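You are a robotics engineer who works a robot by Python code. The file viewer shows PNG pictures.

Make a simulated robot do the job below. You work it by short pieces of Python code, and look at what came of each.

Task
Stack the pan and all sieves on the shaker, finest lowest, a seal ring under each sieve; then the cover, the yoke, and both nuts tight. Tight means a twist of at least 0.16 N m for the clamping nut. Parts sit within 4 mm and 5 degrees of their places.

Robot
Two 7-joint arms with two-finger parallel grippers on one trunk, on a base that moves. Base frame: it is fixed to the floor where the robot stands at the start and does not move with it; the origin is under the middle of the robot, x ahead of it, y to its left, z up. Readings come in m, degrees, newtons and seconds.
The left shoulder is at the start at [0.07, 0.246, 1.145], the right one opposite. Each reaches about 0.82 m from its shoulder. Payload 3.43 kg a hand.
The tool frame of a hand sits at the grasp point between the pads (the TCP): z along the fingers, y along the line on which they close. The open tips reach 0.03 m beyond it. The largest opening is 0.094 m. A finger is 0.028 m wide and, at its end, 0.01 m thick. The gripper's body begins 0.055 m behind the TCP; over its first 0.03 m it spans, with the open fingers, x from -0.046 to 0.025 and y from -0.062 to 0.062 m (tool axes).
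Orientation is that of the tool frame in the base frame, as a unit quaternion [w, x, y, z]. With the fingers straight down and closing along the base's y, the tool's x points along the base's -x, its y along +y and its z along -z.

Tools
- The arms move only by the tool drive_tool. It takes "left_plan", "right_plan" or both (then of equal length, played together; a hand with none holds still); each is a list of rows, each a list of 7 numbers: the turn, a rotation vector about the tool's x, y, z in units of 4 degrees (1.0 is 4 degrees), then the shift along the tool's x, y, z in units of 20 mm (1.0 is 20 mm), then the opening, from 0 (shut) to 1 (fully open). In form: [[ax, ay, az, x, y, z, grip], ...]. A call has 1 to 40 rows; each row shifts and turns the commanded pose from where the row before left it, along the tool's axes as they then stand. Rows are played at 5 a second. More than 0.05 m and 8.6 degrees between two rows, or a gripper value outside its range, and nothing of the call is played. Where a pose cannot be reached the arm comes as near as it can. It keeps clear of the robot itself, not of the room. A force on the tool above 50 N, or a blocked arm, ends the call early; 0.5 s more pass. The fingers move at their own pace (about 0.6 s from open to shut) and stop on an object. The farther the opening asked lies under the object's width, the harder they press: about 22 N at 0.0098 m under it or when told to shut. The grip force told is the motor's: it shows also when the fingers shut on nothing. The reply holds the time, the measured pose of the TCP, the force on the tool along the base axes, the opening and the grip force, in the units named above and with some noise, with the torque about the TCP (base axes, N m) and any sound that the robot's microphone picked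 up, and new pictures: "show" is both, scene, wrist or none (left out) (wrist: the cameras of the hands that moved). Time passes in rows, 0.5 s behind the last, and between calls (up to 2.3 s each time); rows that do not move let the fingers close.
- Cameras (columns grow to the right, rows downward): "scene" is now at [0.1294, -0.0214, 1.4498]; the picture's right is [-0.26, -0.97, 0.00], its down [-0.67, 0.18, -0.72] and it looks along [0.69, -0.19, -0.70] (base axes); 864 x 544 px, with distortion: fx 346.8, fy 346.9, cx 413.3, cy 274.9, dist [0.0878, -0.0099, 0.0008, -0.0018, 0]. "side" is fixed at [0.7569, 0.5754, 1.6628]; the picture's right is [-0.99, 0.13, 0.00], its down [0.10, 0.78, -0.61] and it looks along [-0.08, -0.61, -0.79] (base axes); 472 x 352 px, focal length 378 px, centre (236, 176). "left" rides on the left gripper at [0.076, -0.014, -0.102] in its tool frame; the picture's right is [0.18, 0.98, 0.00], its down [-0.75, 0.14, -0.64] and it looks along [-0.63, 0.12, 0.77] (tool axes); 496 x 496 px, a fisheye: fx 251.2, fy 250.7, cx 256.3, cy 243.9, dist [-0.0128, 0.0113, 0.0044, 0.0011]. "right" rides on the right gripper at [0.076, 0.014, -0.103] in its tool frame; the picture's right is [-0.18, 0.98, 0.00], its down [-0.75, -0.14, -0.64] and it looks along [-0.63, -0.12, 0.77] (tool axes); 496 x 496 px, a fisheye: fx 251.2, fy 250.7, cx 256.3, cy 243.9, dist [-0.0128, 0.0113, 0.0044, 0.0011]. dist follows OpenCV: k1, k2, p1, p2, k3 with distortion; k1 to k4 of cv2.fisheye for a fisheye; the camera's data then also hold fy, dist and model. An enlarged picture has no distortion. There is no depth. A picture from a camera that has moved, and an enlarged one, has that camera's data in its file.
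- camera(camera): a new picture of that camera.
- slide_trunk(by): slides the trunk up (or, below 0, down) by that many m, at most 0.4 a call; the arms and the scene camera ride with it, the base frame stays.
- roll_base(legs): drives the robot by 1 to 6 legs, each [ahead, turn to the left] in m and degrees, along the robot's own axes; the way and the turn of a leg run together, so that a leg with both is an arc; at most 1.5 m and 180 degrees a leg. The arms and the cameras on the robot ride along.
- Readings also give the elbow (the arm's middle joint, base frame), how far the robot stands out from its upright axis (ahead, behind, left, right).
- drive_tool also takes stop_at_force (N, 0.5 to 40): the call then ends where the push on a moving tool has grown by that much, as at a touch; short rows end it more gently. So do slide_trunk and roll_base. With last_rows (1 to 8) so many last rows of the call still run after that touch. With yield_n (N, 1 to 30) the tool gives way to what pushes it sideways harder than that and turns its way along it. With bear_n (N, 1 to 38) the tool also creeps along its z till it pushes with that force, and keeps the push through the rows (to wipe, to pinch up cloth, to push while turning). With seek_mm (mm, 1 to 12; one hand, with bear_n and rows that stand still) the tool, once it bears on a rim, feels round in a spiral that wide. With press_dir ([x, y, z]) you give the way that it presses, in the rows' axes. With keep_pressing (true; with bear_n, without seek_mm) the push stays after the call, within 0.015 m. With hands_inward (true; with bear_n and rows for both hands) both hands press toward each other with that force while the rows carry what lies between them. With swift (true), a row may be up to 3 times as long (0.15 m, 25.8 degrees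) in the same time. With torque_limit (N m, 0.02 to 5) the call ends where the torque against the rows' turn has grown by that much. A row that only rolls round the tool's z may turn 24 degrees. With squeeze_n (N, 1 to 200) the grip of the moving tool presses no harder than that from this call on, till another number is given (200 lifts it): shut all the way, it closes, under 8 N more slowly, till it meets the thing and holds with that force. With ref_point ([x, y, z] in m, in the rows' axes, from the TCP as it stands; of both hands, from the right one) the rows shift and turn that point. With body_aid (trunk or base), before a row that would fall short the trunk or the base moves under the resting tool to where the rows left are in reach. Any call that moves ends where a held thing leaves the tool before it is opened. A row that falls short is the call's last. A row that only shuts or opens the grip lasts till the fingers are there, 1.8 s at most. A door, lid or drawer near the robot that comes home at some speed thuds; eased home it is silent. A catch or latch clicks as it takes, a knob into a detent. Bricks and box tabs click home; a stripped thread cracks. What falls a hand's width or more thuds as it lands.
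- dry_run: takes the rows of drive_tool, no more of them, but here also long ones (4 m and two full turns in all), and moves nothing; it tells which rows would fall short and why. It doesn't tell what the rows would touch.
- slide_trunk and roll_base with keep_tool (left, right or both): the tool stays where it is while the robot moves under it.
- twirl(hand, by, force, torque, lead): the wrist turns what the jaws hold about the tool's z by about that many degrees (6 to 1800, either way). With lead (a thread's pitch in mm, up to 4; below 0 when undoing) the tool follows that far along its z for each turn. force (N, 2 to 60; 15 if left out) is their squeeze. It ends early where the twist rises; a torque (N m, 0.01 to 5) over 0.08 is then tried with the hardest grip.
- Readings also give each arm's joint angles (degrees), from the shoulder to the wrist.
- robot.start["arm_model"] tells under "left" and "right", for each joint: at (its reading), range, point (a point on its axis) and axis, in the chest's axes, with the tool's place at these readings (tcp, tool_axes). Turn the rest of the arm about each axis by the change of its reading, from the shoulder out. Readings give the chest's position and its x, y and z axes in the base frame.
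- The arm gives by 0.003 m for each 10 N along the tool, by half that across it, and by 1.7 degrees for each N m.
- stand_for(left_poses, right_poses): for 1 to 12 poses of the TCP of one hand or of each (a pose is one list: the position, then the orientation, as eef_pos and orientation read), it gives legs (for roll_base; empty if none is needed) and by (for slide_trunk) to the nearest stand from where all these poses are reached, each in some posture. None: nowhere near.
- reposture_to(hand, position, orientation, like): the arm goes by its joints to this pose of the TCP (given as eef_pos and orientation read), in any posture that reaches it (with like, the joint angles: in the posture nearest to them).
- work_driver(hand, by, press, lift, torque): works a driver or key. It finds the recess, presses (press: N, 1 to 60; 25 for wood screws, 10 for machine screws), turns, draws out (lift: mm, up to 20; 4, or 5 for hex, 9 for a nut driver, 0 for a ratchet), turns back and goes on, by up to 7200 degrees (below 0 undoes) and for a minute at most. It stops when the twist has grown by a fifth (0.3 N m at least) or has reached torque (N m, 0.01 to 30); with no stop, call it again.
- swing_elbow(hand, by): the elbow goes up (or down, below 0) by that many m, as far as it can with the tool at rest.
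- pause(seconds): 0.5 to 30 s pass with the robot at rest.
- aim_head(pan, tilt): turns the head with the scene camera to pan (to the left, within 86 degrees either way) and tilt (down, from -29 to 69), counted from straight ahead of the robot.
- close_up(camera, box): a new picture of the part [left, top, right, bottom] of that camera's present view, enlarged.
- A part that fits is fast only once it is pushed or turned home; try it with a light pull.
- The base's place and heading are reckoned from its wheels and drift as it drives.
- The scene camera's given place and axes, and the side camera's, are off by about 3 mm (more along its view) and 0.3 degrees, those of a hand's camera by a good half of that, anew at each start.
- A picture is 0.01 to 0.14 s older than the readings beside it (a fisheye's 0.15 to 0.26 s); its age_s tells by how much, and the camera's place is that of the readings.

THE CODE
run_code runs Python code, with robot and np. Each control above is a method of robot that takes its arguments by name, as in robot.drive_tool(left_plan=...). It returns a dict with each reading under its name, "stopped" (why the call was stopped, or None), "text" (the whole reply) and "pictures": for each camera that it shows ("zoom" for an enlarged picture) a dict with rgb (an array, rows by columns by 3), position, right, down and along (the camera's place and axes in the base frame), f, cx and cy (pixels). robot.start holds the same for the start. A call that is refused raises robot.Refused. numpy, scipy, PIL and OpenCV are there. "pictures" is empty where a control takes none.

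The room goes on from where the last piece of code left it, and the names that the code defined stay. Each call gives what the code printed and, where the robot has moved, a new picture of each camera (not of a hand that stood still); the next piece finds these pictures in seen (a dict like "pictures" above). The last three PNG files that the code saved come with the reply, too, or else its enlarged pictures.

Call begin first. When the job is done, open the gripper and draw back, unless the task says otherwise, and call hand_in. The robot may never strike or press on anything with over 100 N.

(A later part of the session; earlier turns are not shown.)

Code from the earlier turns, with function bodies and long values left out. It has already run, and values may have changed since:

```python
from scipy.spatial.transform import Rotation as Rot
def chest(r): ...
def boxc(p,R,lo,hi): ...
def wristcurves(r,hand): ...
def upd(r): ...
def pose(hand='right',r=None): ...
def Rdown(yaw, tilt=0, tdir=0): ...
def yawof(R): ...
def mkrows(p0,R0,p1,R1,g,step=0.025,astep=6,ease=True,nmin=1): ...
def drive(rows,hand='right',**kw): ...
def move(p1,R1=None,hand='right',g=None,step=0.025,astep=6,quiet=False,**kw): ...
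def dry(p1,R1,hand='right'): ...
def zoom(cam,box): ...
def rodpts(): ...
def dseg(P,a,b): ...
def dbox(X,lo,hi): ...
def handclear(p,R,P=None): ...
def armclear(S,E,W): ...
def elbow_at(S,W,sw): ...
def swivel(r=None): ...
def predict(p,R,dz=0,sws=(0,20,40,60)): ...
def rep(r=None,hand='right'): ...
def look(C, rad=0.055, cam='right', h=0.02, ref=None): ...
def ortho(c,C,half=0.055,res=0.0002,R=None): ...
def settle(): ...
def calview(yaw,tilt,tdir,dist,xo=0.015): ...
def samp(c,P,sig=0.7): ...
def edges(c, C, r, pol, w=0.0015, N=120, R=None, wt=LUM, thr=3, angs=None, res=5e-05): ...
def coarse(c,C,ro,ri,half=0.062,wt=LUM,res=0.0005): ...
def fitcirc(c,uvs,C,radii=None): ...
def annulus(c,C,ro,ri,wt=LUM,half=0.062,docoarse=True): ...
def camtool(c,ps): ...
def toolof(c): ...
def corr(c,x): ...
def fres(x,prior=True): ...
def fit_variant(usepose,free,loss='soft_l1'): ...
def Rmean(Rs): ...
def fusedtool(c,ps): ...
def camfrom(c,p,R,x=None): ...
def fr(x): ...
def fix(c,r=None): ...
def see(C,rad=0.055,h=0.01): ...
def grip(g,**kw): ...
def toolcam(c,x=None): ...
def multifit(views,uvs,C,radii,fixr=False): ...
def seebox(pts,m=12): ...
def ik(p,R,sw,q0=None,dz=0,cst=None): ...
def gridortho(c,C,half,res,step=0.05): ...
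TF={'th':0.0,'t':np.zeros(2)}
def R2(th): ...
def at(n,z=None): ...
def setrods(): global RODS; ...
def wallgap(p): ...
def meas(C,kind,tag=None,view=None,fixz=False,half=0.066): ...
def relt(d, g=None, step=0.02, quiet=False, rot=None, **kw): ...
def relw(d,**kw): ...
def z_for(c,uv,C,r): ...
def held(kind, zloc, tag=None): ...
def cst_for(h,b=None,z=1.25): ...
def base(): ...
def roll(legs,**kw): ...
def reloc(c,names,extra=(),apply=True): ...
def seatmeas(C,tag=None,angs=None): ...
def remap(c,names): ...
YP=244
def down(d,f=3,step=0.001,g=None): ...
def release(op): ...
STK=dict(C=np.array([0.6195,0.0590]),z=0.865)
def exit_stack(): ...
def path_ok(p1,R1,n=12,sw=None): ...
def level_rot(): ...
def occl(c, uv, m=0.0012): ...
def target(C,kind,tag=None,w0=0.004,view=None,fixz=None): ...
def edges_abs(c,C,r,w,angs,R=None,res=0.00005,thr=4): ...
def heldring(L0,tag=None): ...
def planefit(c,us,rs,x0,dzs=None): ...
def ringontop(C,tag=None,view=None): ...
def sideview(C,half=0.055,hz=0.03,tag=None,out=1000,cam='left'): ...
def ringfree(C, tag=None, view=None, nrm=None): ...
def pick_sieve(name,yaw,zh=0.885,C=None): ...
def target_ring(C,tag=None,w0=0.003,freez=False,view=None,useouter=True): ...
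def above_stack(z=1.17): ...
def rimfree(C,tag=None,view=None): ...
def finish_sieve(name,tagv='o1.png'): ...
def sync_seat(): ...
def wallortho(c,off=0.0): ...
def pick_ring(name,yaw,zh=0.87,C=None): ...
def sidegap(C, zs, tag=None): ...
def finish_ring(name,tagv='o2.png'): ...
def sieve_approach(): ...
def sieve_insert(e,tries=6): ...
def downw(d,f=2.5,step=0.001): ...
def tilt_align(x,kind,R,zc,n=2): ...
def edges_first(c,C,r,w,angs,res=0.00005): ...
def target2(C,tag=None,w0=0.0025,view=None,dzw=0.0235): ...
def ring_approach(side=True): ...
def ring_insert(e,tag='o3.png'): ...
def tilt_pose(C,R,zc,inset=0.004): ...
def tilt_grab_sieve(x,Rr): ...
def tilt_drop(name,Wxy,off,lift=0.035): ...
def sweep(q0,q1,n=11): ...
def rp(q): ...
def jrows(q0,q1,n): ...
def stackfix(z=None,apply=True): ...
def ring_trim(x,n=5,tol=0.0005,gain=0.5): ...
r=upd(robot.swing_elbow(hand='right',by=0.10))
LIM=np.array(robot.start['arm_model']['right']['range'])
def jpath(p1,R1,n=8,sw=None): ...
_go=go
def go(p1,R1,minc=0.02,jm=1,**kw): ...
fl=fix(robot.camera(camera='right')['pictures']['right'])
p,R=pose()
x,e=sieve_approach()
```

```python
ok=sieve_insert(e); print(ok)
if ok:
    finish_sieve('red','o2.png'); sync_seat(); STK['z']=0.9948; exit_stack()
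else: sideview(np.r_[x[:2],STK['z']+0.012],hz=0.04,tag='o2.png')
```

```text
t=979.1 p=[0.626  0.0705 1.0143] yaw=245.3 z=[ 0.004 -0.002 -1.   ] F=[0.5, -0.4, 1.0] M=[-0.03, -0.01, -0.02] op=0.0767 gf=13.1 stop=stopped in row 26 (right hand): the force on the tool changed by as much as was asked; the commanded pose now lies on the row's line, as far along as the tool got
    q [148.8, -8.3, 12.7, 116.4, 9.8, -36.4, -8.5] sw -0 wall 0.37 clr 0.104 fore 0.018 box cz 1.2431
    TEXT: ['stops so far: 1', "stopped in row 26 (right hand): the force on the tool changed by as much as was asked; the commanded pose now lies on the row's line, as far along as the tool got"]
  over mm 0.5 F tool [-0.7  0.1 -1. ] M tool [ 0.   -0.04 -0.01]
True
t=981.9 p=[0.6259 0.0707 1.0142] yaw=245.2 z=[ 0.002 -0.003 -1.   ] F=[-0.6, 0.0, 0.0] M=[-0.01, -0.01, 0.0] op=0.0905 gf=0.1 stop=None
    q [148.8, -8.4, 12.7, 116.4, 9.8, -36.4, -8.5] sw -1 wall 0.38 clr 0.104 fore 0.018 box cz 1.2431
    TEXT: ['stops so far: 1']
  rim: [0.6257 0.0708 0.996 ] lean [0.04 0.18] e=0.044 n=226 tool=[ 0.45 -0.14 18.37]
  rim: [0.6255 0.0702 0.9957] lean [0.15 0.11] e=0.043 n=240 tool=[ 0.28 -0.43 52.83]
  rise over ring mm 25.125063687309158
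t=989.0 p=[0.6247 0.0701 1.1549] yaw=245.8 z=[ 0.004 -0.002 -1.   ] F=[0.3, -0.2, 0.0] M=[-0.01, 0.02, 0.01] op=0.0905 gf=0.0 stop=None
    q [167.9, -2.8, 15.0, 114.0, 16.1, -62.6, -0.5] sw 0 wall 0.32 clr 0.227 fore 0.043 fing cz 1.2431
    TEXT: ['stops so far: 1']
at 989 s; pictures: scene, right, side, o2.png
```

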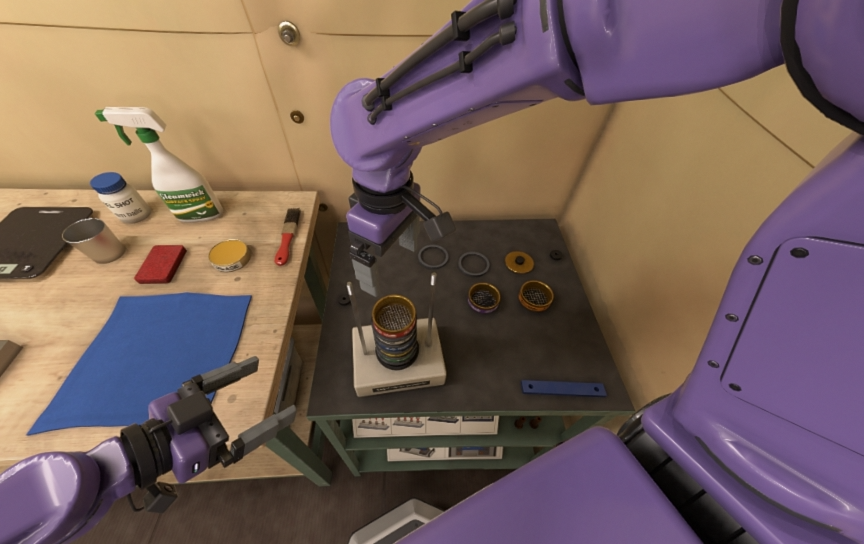

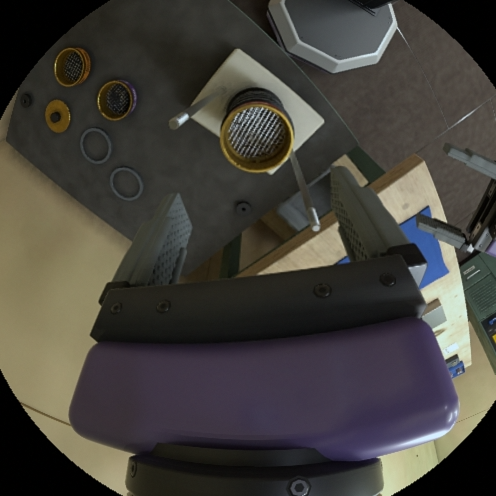

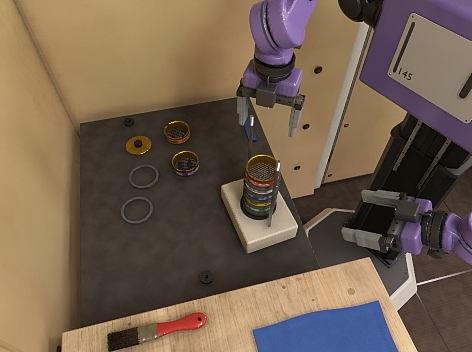

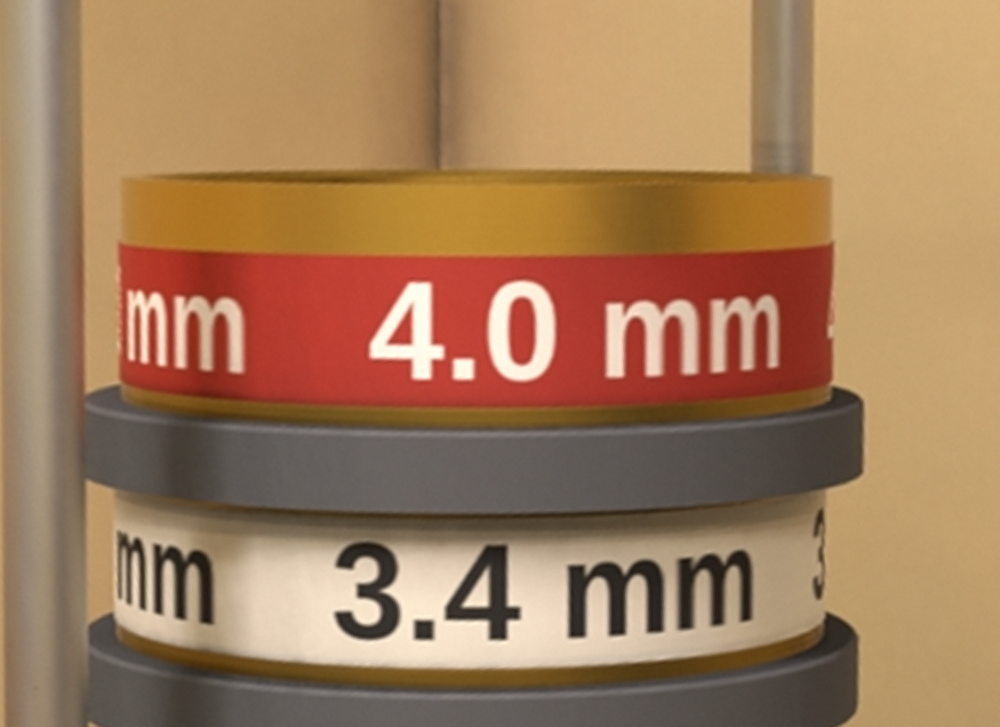

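```python
go(np.r_[0.80,0.06,1.155],Rdown(230),g=1.0,quiet=True)
go(np.r_[0.86,-0.02,1.06],Rdown(205))
roll([[0,30]],keep_tool='right')
fl=fix(robot.camera(camera='right')['pictures']['right']); reloc(fl,['purple','orange','C','E'])
print(predict(at('C',0.81),Rdown(200),sws=(0,20))); print(jpath(at('C',0.81),Rdown(200)))
```

```text
joint margin [  5.  20. 135.  34. 143.  88. 168.] min|q6| 63.0
  path (0.035, 0.22, 0.281)
  joint margin [ 27.  26. 141.  64. 146.  90. 156.] min|q6| 65.0
  path (0.116, 0.193, 0.267)
t=993.6 p=[ 0.8568 -0.0208  1.0587] yaw=205.2 z=[-0.     0.002 -1.   ] F=[0.4, 0.1, 0.1] M=[-0.01, 0.02, -0.02] op=0.0935 gf=0.0 stop=None
    q [133.2, 7.6, -8.7, 78.1, 19.0, -64.1, 12.7] sw -1 wall 0.31 clr 0.194 fore 0.115 cam cz 1.2431
    TEXT: ['stops so far: 1']
t=998.7 p=[ 0.8575 -0.0102  1.06  ] yaw=206.1 z=[-0.004  0.001 -1.   ] F=[0.0, -0.3, 0.3] M=[-0.03, -0.02, -0.04] op=0.0935 gf=0.0 stop=None
    q [159.1, 26.2, -48.2, 103.3, 12.9, -51.0, -1.9] sw 1 wall 0.37 clr 0.203 fore 0.114 cam cz 1.2436
    TEXT: ['stops so far: 1']
    base [0.1805, -0.0421, 63.5] [0.438, 0.272, 0.59, 0.655]
  reloc [ 1.8732  0.0046 -0.0069] {'purple': [0.7, -0.0], 'orange': [-0.3, -3.3], 'C': [0.6, 0.5], 'E': [-1.0, 0.4]}
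['reach 0.587', (np.float64(0.19), 'cam'), (0, (np.float64(0.072), 'elbow')), (20, (np.float64(0.082), 'elbow'))]
[[160.  26. -48. 103.  12. -51.  -1.]
 [154.  31. -45. 100.  11. -48.  -1.]
 [148.  36. -41.  95.  10. -45.  -1.]
 [141.  40. -37.  89.  10. -43.   0.]
 [132.  44. -31.  82.  10. -43.   1.]
 [122.  47. -24.  74.  10. -43.   3.]
 [110.  50. -15.  65.  10. -45.   4.]
 [ 96.  51.  -3.  52.  11. -48.   6.]]
at 999 s; pictures: scene, right, left, side
```

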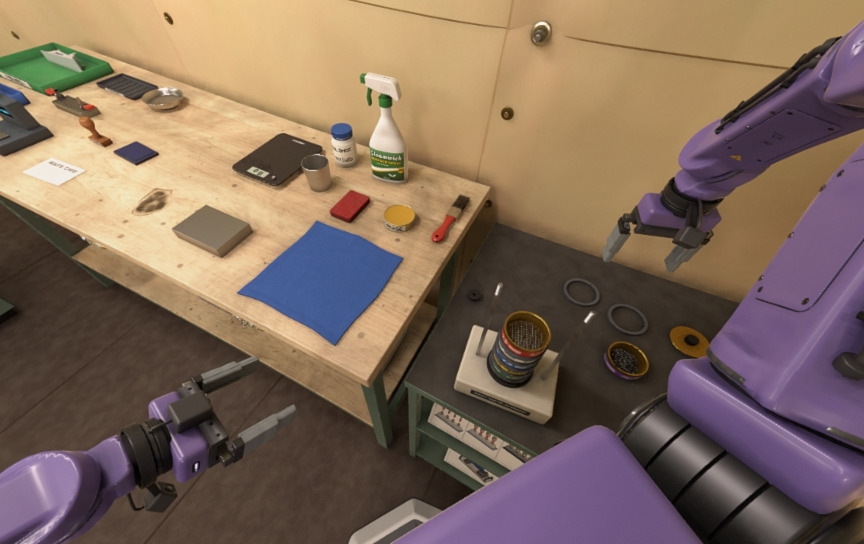

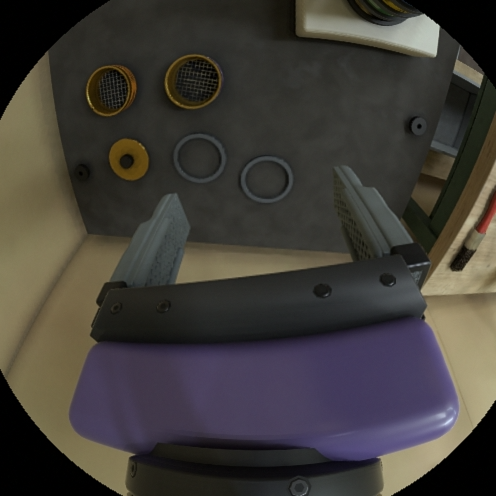

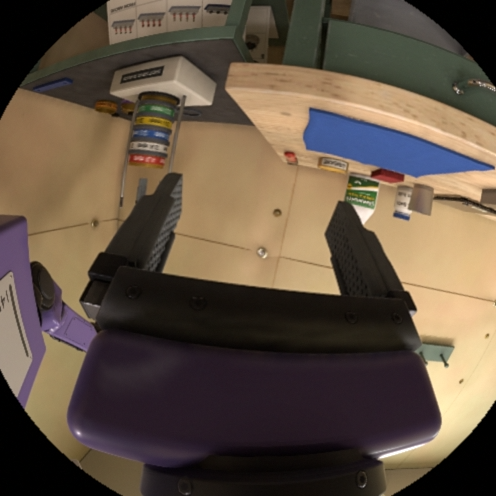

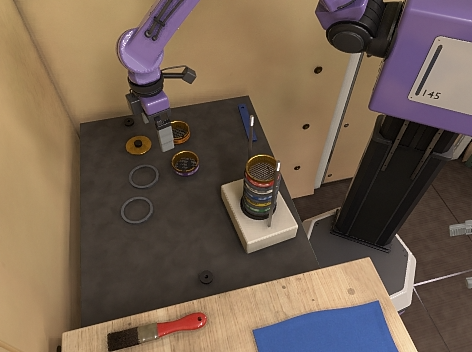

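```python
go(np.r_[at('C'),0.95],Rdown(205),quiet=True)
HL=pick_ring('C',205)
p,R=pose(); go(np.r_[p[:2],0.92],R,quiet=True)
go(np.r_[0.86,-0.01,1.06],Rdown(210))
roll([[0,-30]],keep_tool='right')
fl,C=stackfix()
reloc(fl,['purple','orange'],extra=[('seat',C)])
```

```text
joint margin [ 14.  52. 101.  44. 151. 110. 169.] min|q6| 50.0
  path (0.116, 0.159, 0.318)
  joint margin [ 44.  67. 119.  61. 148. 111. 171.] min|q6| 49.0
  path (0.19, 0.114, 0.351)
t=1002.7 p=[0.9513 0.0326 0.8714] yaw=205.1 z=[ 0.003 -0.003 -1.   ] F=[-0.4, 1.3, -0.6] M=[0.0, -0.02, 0.02] op=0.0935 gf=0.1 stop=None
    q [111.9, 47.3, -18.2, 62.6, 15.0, -48.9, -0.2] sw -1 wall 0.38 clr 0.122 elbow 0.191 cam cz 1.2436
    TEXT: ['stops so far: 1']
  meas ring: C=[0.9525 0.035  0.7873] (at given z [0.9524 0.035 ], r 41.97 35.01) e=0.055/0.085 n=239 tool=[-2.08  2.   83.51]
  meas ring: C=[0.9516 0.0346 0.7858] (at given z [0.9509 0.0344], r 41.60 34.69) e=0.080/0.103 n=232 tool=[-0.35  1.14 41.18]
  meas ring: C=[0.9522 0.0348 0.7865] (at given z [0.9526 0.0349], r 42.24 35.25) e=0.091/0.106 n=238 tool=[-0.5  -0.62 34.18]
t=1010.3 p=[0.9522 0.0358 0.8112] yaw=205.1 z=[ 0.002 -0.002 -1.   ] F=[0.1, 0.7, 0.0] M=[-0.01, 0.0, 0.02] op=0.0935 gf=1.0 stop=stopped in row 12 (right hand): the force on the tool changed by as much as was asked; the commanded pose now lies on the row's line, as far along as the tool got
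    q [94.5, 48.1, -7.1, 51.4, 18.2, -48.5, -1.3] sw -4 wall 0.39 clr 0.065 elbow 0.192 cam cz 1.2436
    TEXT: ['stops so far: 1', "stopped in row 12 (right hand): the force on the tool changed by as much as was asked; the commanded pose now lies on the row's line, as far along as the tool got"]
  meas ring: C=[0.9529 0.0361 0.785 ] (at given z [0.952  0.0359], r 41.50 34.65) e=0.081/0.087 n=238 tool=[ 0.61 -1.21 24.66]
t=1013.0 p=[0.951  0.0359 0.8115] yaw=205.1 z=[ 0.005 -0.003 -1.   ] F=[-0.7, -0.8, 0.7] M=[0.0, -0.01, 0.04] op=0.0834 gf=10.2 stop=None
    q [94.4, 48.1, -7.1, 51.1, 18.2, -48.7, -1.2] sw -5 wall 0.39 clr 0.068 elbow 0.19 cam cz 1.2436
    TEXT: ['stops so far: 1']
  held ring: level fit [ 0.6   0.3  24.74] e=0.183 n=219; free fit [ 0.66  0.4  24.79] lean x,y [0.21 0.48] e=0.130
  joint margin [ 49.  67. 121.  55. 147. 112. 172.] min|q6| 49.0
  path (0.192, 0.078, 0.361)
  joint margin [ 12.  48.  98.  41. 149. 113. 165.] min|q6| 49.0
  path (0.121, 0.143, 0.326)
t=1019.2 p=[ 0.8606 -0.0109  1.0597] yaw=209.8 z=[-0.002 -0.001 -1.   ] F=[0.2, 0.4, 0.5] M=[0.02, 0.01, 0.02] op=0.0834 gf=9.8 stop=None
    q [159.2, 26.6, -48.2, 102.7, 12.3, -51.3, -5.4] sw 1 wall 0.36 clr 0.206 fore 0.122 cam cz 1.2431
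    TEXT: ['stops so far: 1']
t=1024.9 p=[ 0.8618 -0.0218  1.0602] yaw=209.2 z=[-0.001  0.004 -1.   ] F=[0.2, 0.1, -0.5] M=[-0.05, -0.02, 0.0] op=0.0834 gf=9.8 stop=None
    q [132.7, 8.1, -8.5, 77.0, 18.9, -64.7, 8.8] sw 0 wall 0.30 clr 0.199 fore 0.126 cam cz 1.2431
    TEXT: ['stops so far: 1']
    base [0.1778, -0.0403, 32.9] [0.635, 0.272, 0.59, 0.41]
stack [0.6423 0.0547 0.9948] pred [0.6253 0.0767]
  reloc [ 1.2596  0.0044 -0.0048] {'purple': [0.1, 0.8], 'orange': [0.2, -1.4], 'seat': [-16.4, 17.4]}
at 1025 s; pictures: scene, right, left, side, o1.png
```

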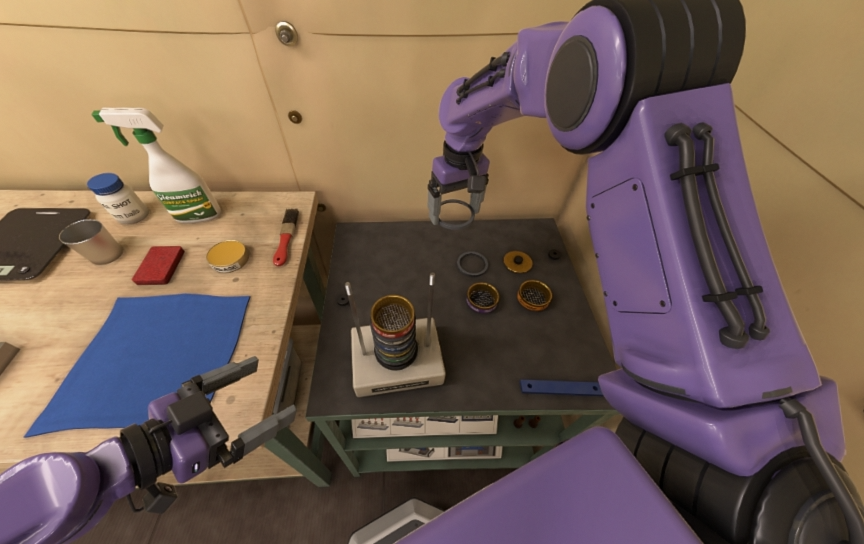

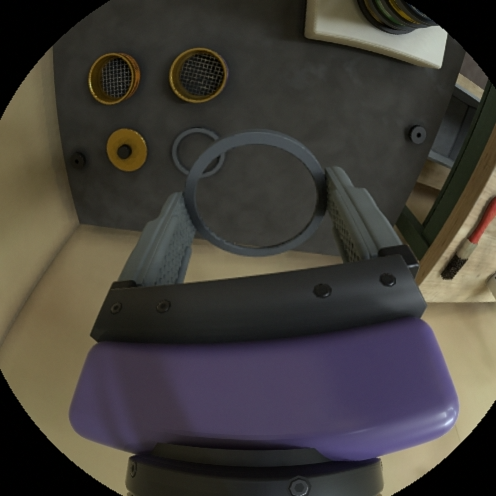

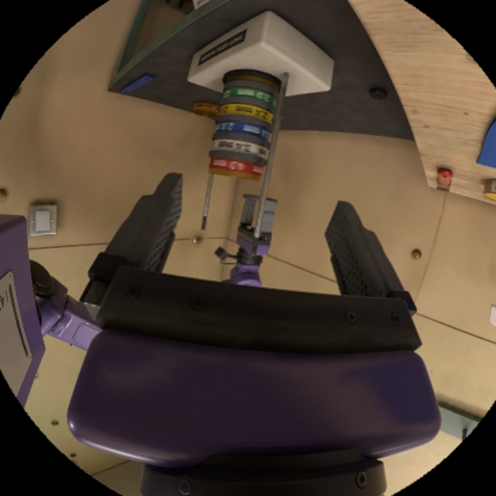

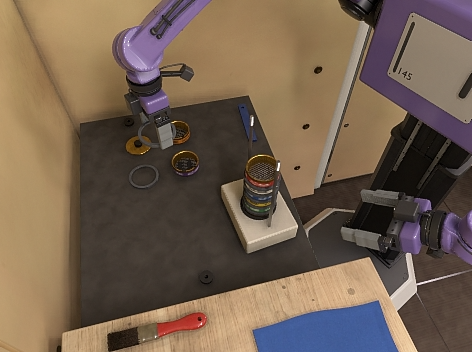

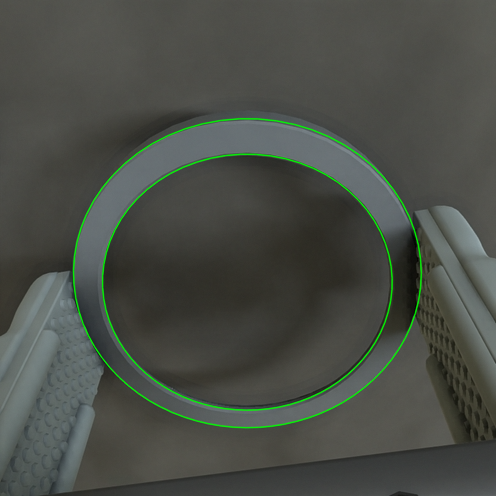

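```python
go(np.r_[0.78,0.04,1.16],Rdown(235)); settle()
fl,C=stackfix(); assert np.linalg.norm(C[:2]-at('seat'))<0.008
STK['C']=np.array(C[:2]); sync_seat()
x,e=ring_approach(side=False)
if np.hypot(*e[:2])>0.00055: x,e=ring_trim(x)
if np.hypot(*e[:2])<0.0006:
    ok=ring_insert(e); print(ok)
```

```text
joint margin [ 20.  24. 140.  56. 144.  91. 165.] min|q6| 65.0
  path (0.097, 0.193, 0.27)
t=1026.9 p=[0.7797 0.0403 1.1606] yaw=234.9 z=[-0.006 -0.005 -1.   ] F=[-0.9, -1.3, -0.4] M=[-0.01, -0.02, 0.04] op=0.0834 gf=10.0 stop=None
    q [149.8, 3.1, 1.4, 87.5, 16.8, -74.0, -0.2] sw 3 wall 0.32 clr 0.235 fore 0.097 fing cz 1.2431
    TEXT: ['stops so far: 1']
stack [0.6268 0.0706 0.9948] pred [0.6258 0.0721]
  joint margin [  2.  22. 131.  31. 147.  92. 170.] min|q6| 64.0
  path (0.042, 0.224, 0.272)
t=1029.8 p=[0.6261 0.0696 1.1579] yaw=245.1 z=[ 0.009  0.001 -1.   ] F=[-0.2, -0.1, -0.4] M=[0.01, 0.0, 0.01] op=0.0834 gf=10.0 stop=None
    q [168.1, -3.1, 14.8, 113.6, 16.5, -63.1, 0.0] sw 0 wall 0.32 clr 0.229 fore 0.044 fing cz 1.2431
    TEXT: ['stops so far: 1']
  target sieve: C=[0.6253 0.0707 0.9984] e=0.049 n=194 in=194 tool=[  0.08   2.47 160.22]
t=1035.1 p=[0.6253 0.0707 1.0551] yaw=245.2 z=[-0.002  0.006 -1.   ] F=[0.2, 0.4, 0.1] M=[-0.01, -0.02, 0.02] op=0.0834 gf=10.2 stop=None
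    q [155.0, -5.9, 13.8, 116.8, 10.8, -43.5, -6.0] sw 1 wall 0.35 clr 0.14 fore 0.024 box cz 1.2431
    TEXT: ['stops so far: 1']
  ring: [0.6253 0.0704 1.0302] lean [ 0.2  -0.42] e=0.063 n=108,72 tool=[ 0.44 -0.02 24.82]
  target2: C=[0.6251 0.0708 0.9956] tool=[ 0.26  0.21 59.42] [(179, 0.0, 0.05), (70, -0.08, 0.08)]
  target2: C=[0.6253 0.0711 0.9945] tool=[ 1.45 -0.66 50.2 ] [(169, -0.0, 0.05), (70, -0.04, 0.09)]
  target2: C=[0.6253 0.0713 0.9957] tool=[ 1.38  0.5  43.33] [(154, -0.0, 0.05), (70, -0.05, 0.05)]
  target2: C=[0.6249 0.0705 0.9946] tool=[ 0.93 -0.39 40.37] [(138, 0.01, 0.05), (70, -0.01, 0.05)]
err [ 0.4945 -0.3713 15.5537]
  target2: C=[0.6258 0.0718 0.9947] tool=[ 0.16  0.15 39.34] [(124, -0.0, 0.05), (70, -0.01, 0.04)]
err [-0.2761  0.1677 14.5211]
t=1046.7 p=[0.6267 0.0708 1.0199] yaw=245.2 z=[-0.002  0.006 -1.   ] F=[0.0, 1.3, -0.7] M=[-0.02, 0.0, 0.0] op=0.0834 gf=10.0 stop=stopped in row 23 (right hand): the force on the tool changed by as much as was asked; the commanded pose now lies on the row's line, as far along as the tool got
    q [149.7, -7.1, 13.2, 116.4, 9.1, -37.5, -7.5] sw 0 wall 0.37 clr 0.11 fore 0.018 box cz 1.2431
    TEXT: ['stops so far: 1', "stopped in row 23 (right hand): the force on the tool changed by as much as was asked; the commanded pose now lies on the row's line, as far along as the tool got"]
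  ring: [0.6265 0.071  0.996 ] lean [ 0.39 -0.24] e=0.055 n=106,77 tool=[ 0.45 -0.08 24.77]
  over mm -0.6 F tool [ 0.3  0.2 -0. ] M tool [0.06 0.04 0.03] lean tool [ 0.1 -0.5]
True
at 1048 s; pictures: scene, right, side, o1.png, o3.png
```

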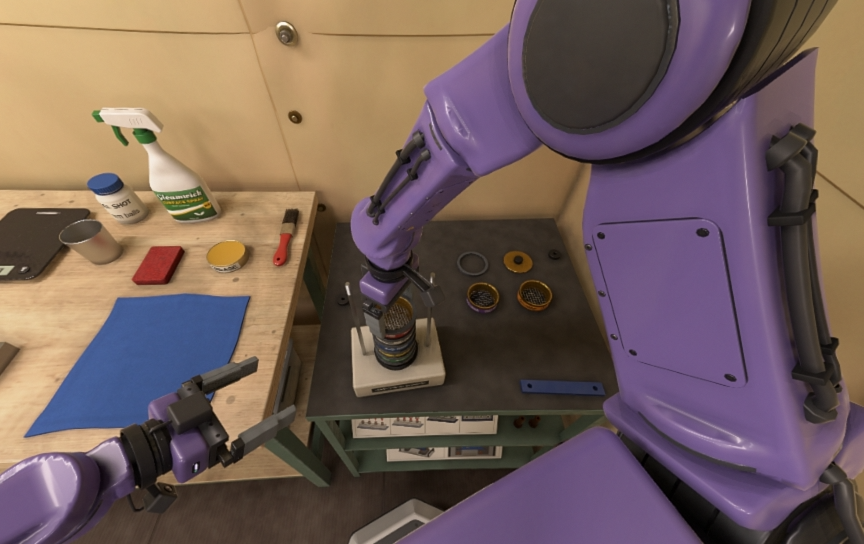

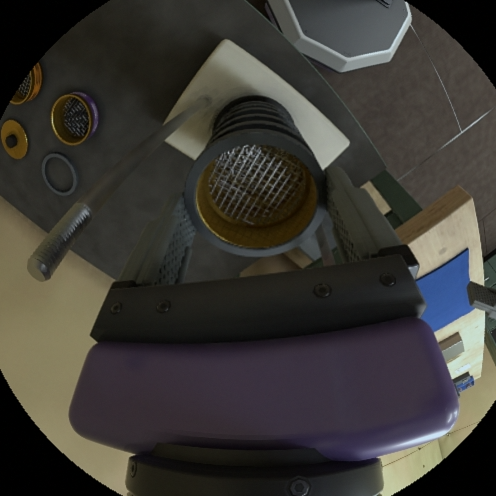

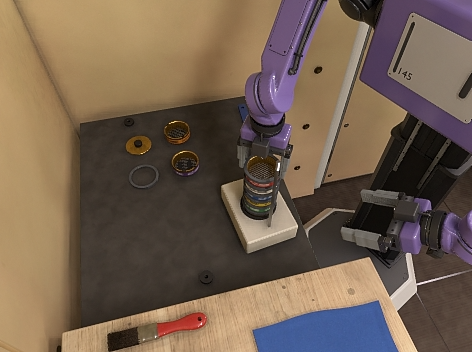

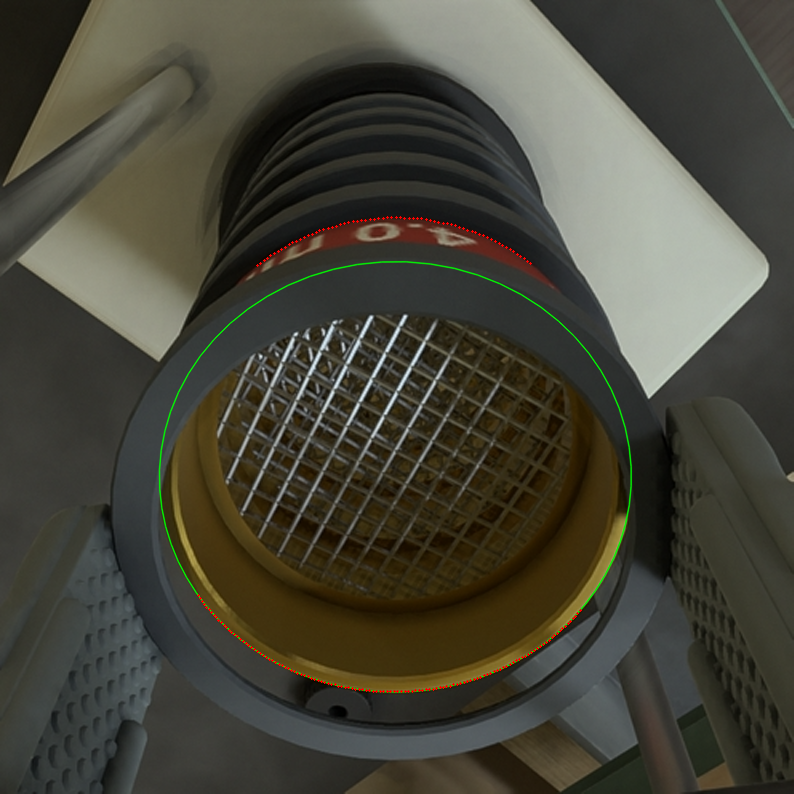

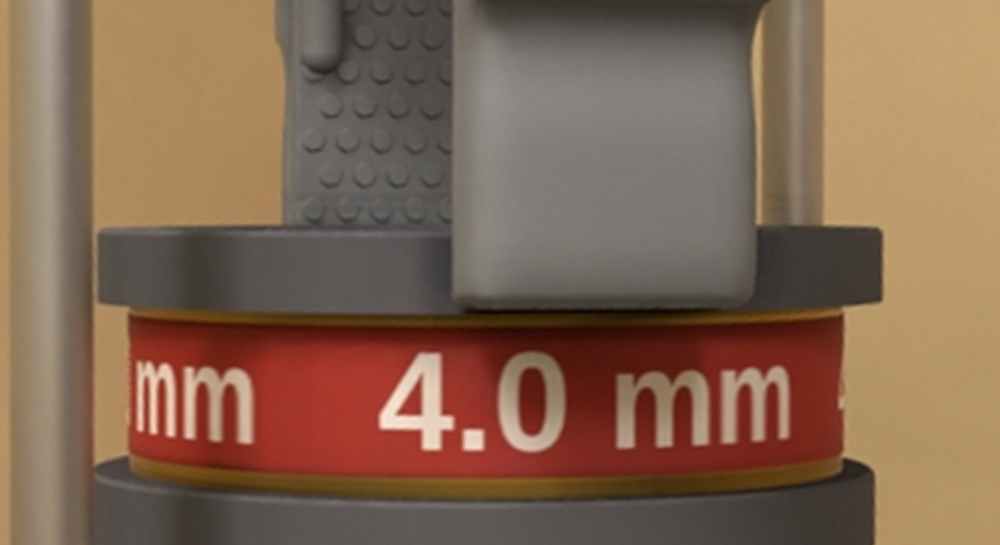

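```python
finish_ring('ring6'); STK['z']=0.9966; exit_stack()
go(np.r_[0.80,0.05,1.155],Rdown(230),g=1.0,quiet=True)
go(np.r_[at('purple'),0.98],Rdown(210))
HL=pick_sieve('purple',210)
```

```text
t=1049.1 p=[0.6268 0.071  1.0198] yaw=245.2 z=[-0.002  0.006 -1.   ] F=[-0.3, 0.0, 0.1] M=[0.0, -0.02, 0.04] op=0.0938 gf=0.0 stop=None
    q [149.7, -7.1, 13.2, 116.4, 9.1, -37.5, -7.5] sw 0 wall 0.37 clr 0.11 fore 0.018 box cz 1.2431
    TEXT: ['stops so far: 1']
  ring: [0.6266 0.0707 0.9964] lean [-0.   -0.55] e=0.089 n=150,80 tool=[ 0.79 -1.   58.95]
  ring top over rim mm 1.6297541917439373
t=1056.0 p=[0.6269 0.0705 1.1541] yaw=245.7 z=[ 0.001 -0.002 -1.   ] F=[0.3, 0.7, -0.2] M=[-0.02, -0.02, -0.01] op=0.0938 gf=0.0 stop=None
    q [167.2, -2.3, 15.2, 113.5, 15.4, -62.7, 0.1] sw 1 wall 0.32 clr 0.226 fore 0.043 fing cz 1.2431
    TEXT: ['stops so far: 1']
  joint margin [  5.  21. 135.  34. 144.  88. 169.] min|q6| 63.0
  path (0.036, 0.219, 0.278)
  joint margin [ 25.  28. 135.  48. 149.  93. 168.] min|q6| 44.0
  path (0.105, 0.163, 0.212)
t=1061.3 p=[ 0.8183 -0.1204  0.9802] yaw=209.7 z=[ 0.004 -0.001 -1.   ] F=[0.1, 0.8, -0.6] M=[0.01, 0.02, -0.03] op=0.0938 gf=0.0 stop=None
    q [135.2, 16.5, -13.7, 95.9, 8.2, -42.7, -5.1] sw 3 wall 0.26 clr 0.168 fore 0.143 body cz 1.2431
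    TEXT: ['stops so far: 1']
  joint margin [ 36.  41. 134.  48. 158. 123. 166.] min|q6| 34.0
  path (0.142, 0.127, 0.216)
t=1063.1 p=[ 0.8217 -0.1174  0.8864] yaw=209.9 z=[ 0.    -0.008 -1.   ] F=[-0.4, 0.1, 0.1] M=[-0.02, 0.01, 0.06] op=0.0938 gf=0.1 stop=None
    q [119.3, 18.8, -9.4, 88.2, 6.8, -34.3, -7.8] sw 1 wall 0.27 clr 0.136 fore 0.144 body cz 1.2431
    TEXT: ['stops so far: 1']
  meas sieve: C=[ 0.8181 -0.1197  0.8131] (at given z [ 0.8182 -0.1197], r 38.08 34.88) e=0.101/0.048 n=221 tool=[ 3.71 -0.52 72.59]
  meas sieve: C=[ 0.8184 -0.1194  0.8115] (at given z [ 0.8175 -0.1197], r 37.48 34.45) e=0.097/0.049 n=218 tool=[-0.91 -2.39 41.81]
  meas sieve: C=[ 0.8179 -0.1198  0.8105] (at given z [ 0.8169 -0.1201], r 37.67 34.41) e=0.119/0.055 n=223 tool=[ 0.15  0.18 16.47]
t=1070.2 p=[ 0.8186 -0.1197  0.8267] yaw=209.9 z=[-0.002 -0.007 -1.   ] F=[-0.4, -0.2, 0.0] M=[-0.01, -0.01, -0.01] op=0.0774 gf=13.1 stop=None
    q [109.1, 20.2, -6.4, 82.0, 6.3, -30.3, -9.5] sw 1 wall 0.27 clr 0.123 fore 0.143 body cz 1.2431
    TEXT: ['stops so far: 1']
  held sieve: level fit [ 0.34  0.03 16.32] e=0.049 n=223; free fit [ 0.31 -0.03 16.38] lean x,y [ 0.09 -0.18] e=0.037
at 1072 s; pictures: scene, right, side, o2.png, o1.png
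```

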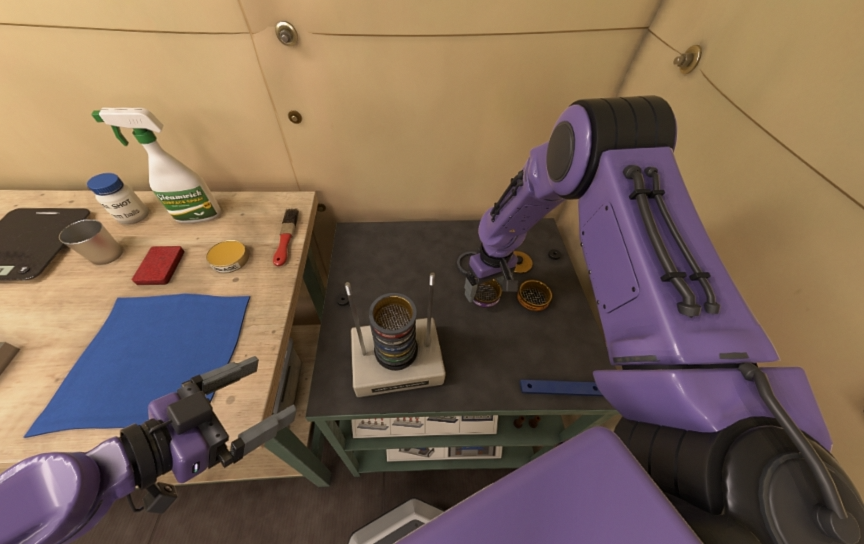

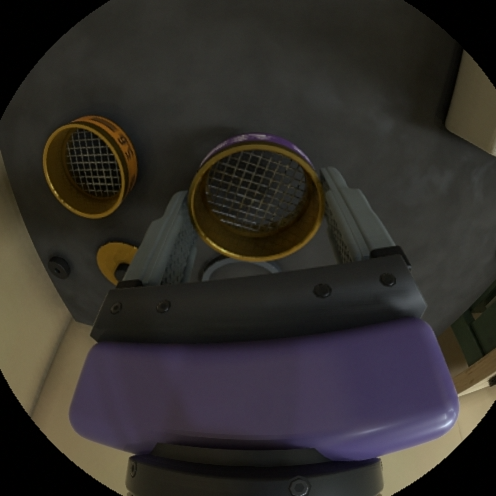

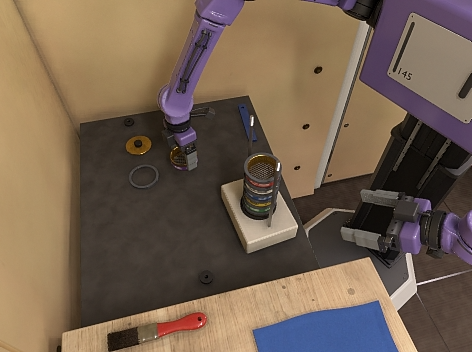

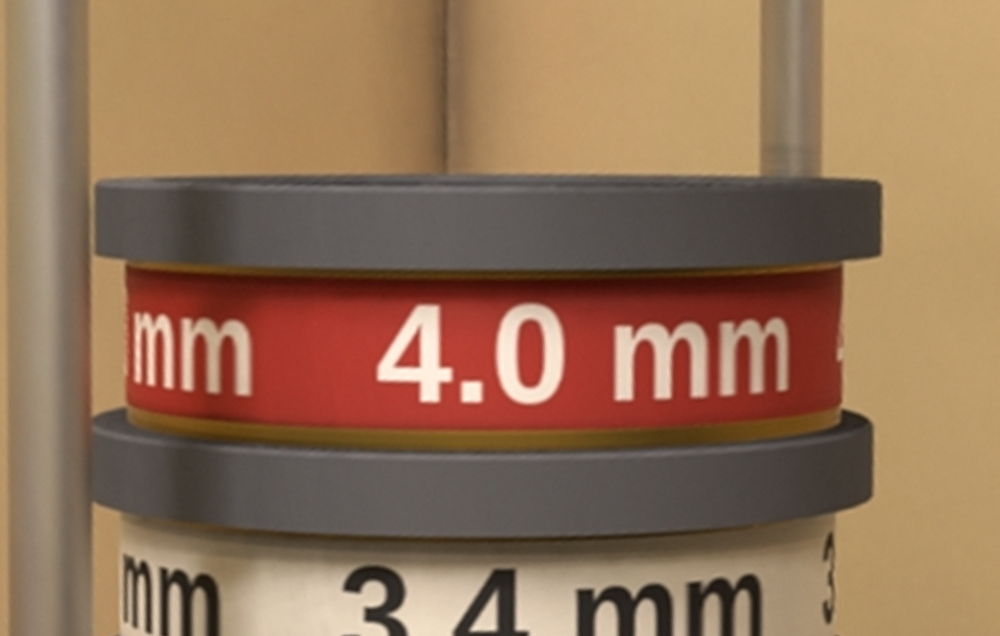

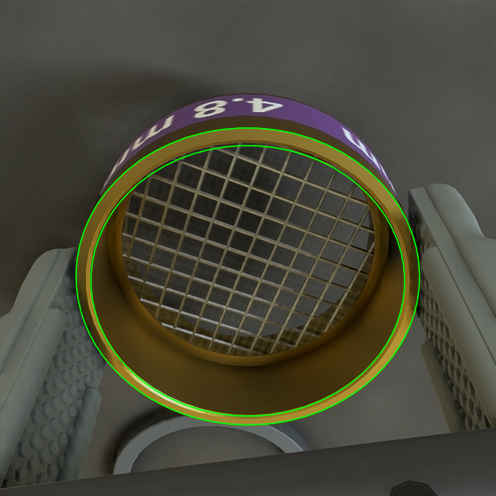

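```python
def above_stack(z=1.16):
    z=min(z,1.16); p,R=pose(); Y=Rdown(YP+TF['th'])
    if p[2]<z-0.01: go(np.r_[p[:2],z],R,quiet=True)
    go(np.r_[at('seat'),z],Y); settle()
p,R=pose(); go(np.r_[p[:2],0.95],R,quiet=True)
go(np.r_[0.80,0.07,1.16],Rdown(235))
x,e=sieve_approach()
sideview(np.r_[x[:2],STK['z']+0.012],hz=0.04,tag='o2.png');
ok=sieve_insert(e); print(ok)
if ok:
    finish_sieve('purple','o3.png'); sync_seat(); STK['z']=1.0208; exit_stack()
else: sideview(np.r_[x[:2],STK['z']+0.012],hz=0.04,tag='o3.png')
```

```text
joint margin [ 39.  40. 134.  50. 156. 124. 164.] min|q6| 32.0
  path (0.144, 0.118, 0.222)
  joint margin [ 26.  24. 136.  49. 144.  86. 167.] min|q6| 40.0
  path (0.101, 0.15, 0.218)
t=1077.4 p=[0.7987 0.0715 1.1602] yaw=234.9 z=[ 0.002  0.001 -1.   ] F=[-0.4, 1.3, -0.5] M=[-0.02, 0.01, 0.02] op=0.0774 gf=12.9 stop=None
    q [143.8, 3.1, 4.4, 78.2, 16.6, -77.6, 3.5] sw 5 wall 0.33 clr 0.241 fore 0.131 fing cz 1.2431
    TEXT: ['stops so far: 1']
  joint margin [  3.  24. 130.  31. 148.  89. 168.] min|q6| 64.0
  path (0.038, 0.224, 0.265)
t=1079.8 p=[0.6289 0.0697 1.1617] yaw=245.6 z=[-0.006  0.006 -1.   ] F=[0.1, -0.5, -1.5] M=[0.03, -0.01, 0.01] op=0.0774 gf=12.6 stop=None
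    q [167.9, -1.6, 15.1, 113.0, 15.9, -64.2, 0.4] sw 2 wall 0.31 clr 0.232 fore 0.047 fing cz 1.2427
    TEXT: ['stops so far: 1']
  target ring: C=[0.6261 0.0707 0.9966] tool=[  1.27   1.47 165.42] [(170, 0.0, 0.05), (45, 0.3, 0.3), (78, 0.0, 0.05)]
t=1084.4 p=[0.624  0.0699 1.0755] yaw=245.5 z=[ 0.004 -0.002 -1.   ] F=[0.6, 0.3, -0.9] M=[0.01, -0.05, 0.02] op=0.0774 gf=13.3 stop=None
    q [158.1, -5.1, 14.6, 117.0, 10.7, -47.1, -4.0] sw 1 wall 0.34 clr 0.157 fore 0.031 fing cz 1.2427
    TEXT: ['stops so far: 1']
  target ring: C=[0.6262 0.07   0.9966] tool=[-1.18 -0.59 78.85] [(72, -0.01, 0.06), (2, -0.0, 0.3), (83, -0.06, 0.06)]
  target ring: C=[0.6255 0.0702 0.9966] tool=[ 1.44  0.13 67.4 ] [(81, -0.02, 0.07), (12, -0.01, 0.05), (90, -0.07, 0.07)]
  target ring: C=[0.6256 0.0704 0.9966] tool=[-0.7  -0.21 61.06] [(15, 0.0, 0.06), (5, 0.06, 0.06), (90, -0.07, 0.1)]
  target ring: C=[0.6258 0.0706 0.9966] tool=[ 0.26  0.8  55.64] [(17, 0.06, 0.06), (1, -0.1, 0.1), (92, 0.0, 0.05)]
err [-0.0797  0.7657 39.3197]
  target ring: C=[0.6251 0.0709 0.9966] tool=[ 0.53 -0.68 55.72] [(16, 0.05, 0.05), (9, 0.05, 0.05), (91, -0.0, 0.05)]
err [ 0.1886 -0.7141 39.4019]
  target ring: C=[0.6259 0.071  0.9966] tool=[ 0.5   0.7  54.85] [(16, 0.05, 0.05), (2, -0.05, 0.05), (92, 0.0, 0.05)]
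err [ 0.1594  0.6658 38.5324]
t=1098.5 p=[0.6266 0.0717 1.0373] yaw=245.5 z=[ 0.003 -0.005 -1.   ] F=[0.4, -0.3, 0.1] M=[0.0, -0.02, 0.04] op=0.0774 gf=13.1 stop=stopped in row 24 (right hand): the force on the tool changed by as much as was asked; the commanded pose now lies on the row's line, as far along as the tool got
    q [152.2, -6.6, 13.9, 116.5, 8.7, -40.6, -5.7] sw 0 wall 0.36 clr 0.124 fore 0.017 box cz 1.2426
    TEXT: ['stops so far: 1', "stopped in row 24 (right hand): the force on the tool changed by as much as was asked; the commanded pose now lies on the row's line, as far along as the tool got"]
  over mm 0.1 F tool [ 0.2 -0.3 -0.1] M tool [-0.02  0.05  0.01]
True
t=1101.1 p=[0.6266 0.0719 1.0372] yaw=245.1 z=[ 0.002 -0.003 -1.   ] F=[-0.2, 0.2, 0.6] M=[-0.01, 0.01, -0.02] op=0.0896 gf=0.0 stop=None
    q [152.2, -6.7, 13.8, 116.5, 8.9, -40.6, -5.3] sw 0 wall 0.36 clr 0.124 fore 0.017 box cz 1.2427
    TEXT: ['stops so far: 1']
  rim: [0.6263 0.0715 1.0218] lean [0.08 0.17] e=0.046 n=221 tool=[ 0.28 -0.21 15.99]
  rim: [0.6254 0.0709 1.0226] lean [0.23 0.18] e=0.046 n=240 tool=[ 0.61  0.94 49.96]
  rise over ring mm 25.950479453029086
t=1107.5 p=[0.6237 0.0706 1.1547] yaw=245.6 z=[ 0.002  0.004 -1.   ] F=[-0.2, 0.6, -0.7] M=[-0.03, 0.01, 0.03] op=0.0896 gf=0.1 stop=None
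    q [167.7, -1.7, 15.8, 114.2, 14.8, -62.2, 0.9] sw 2 wall 0.31 clr 0.227 fore 0.042 fing cz 1.2427
    TEXT: ['stops so far: 1']
at 1107 s; pictures: scene, right, side, o1.png, o2.png, o3.png
```

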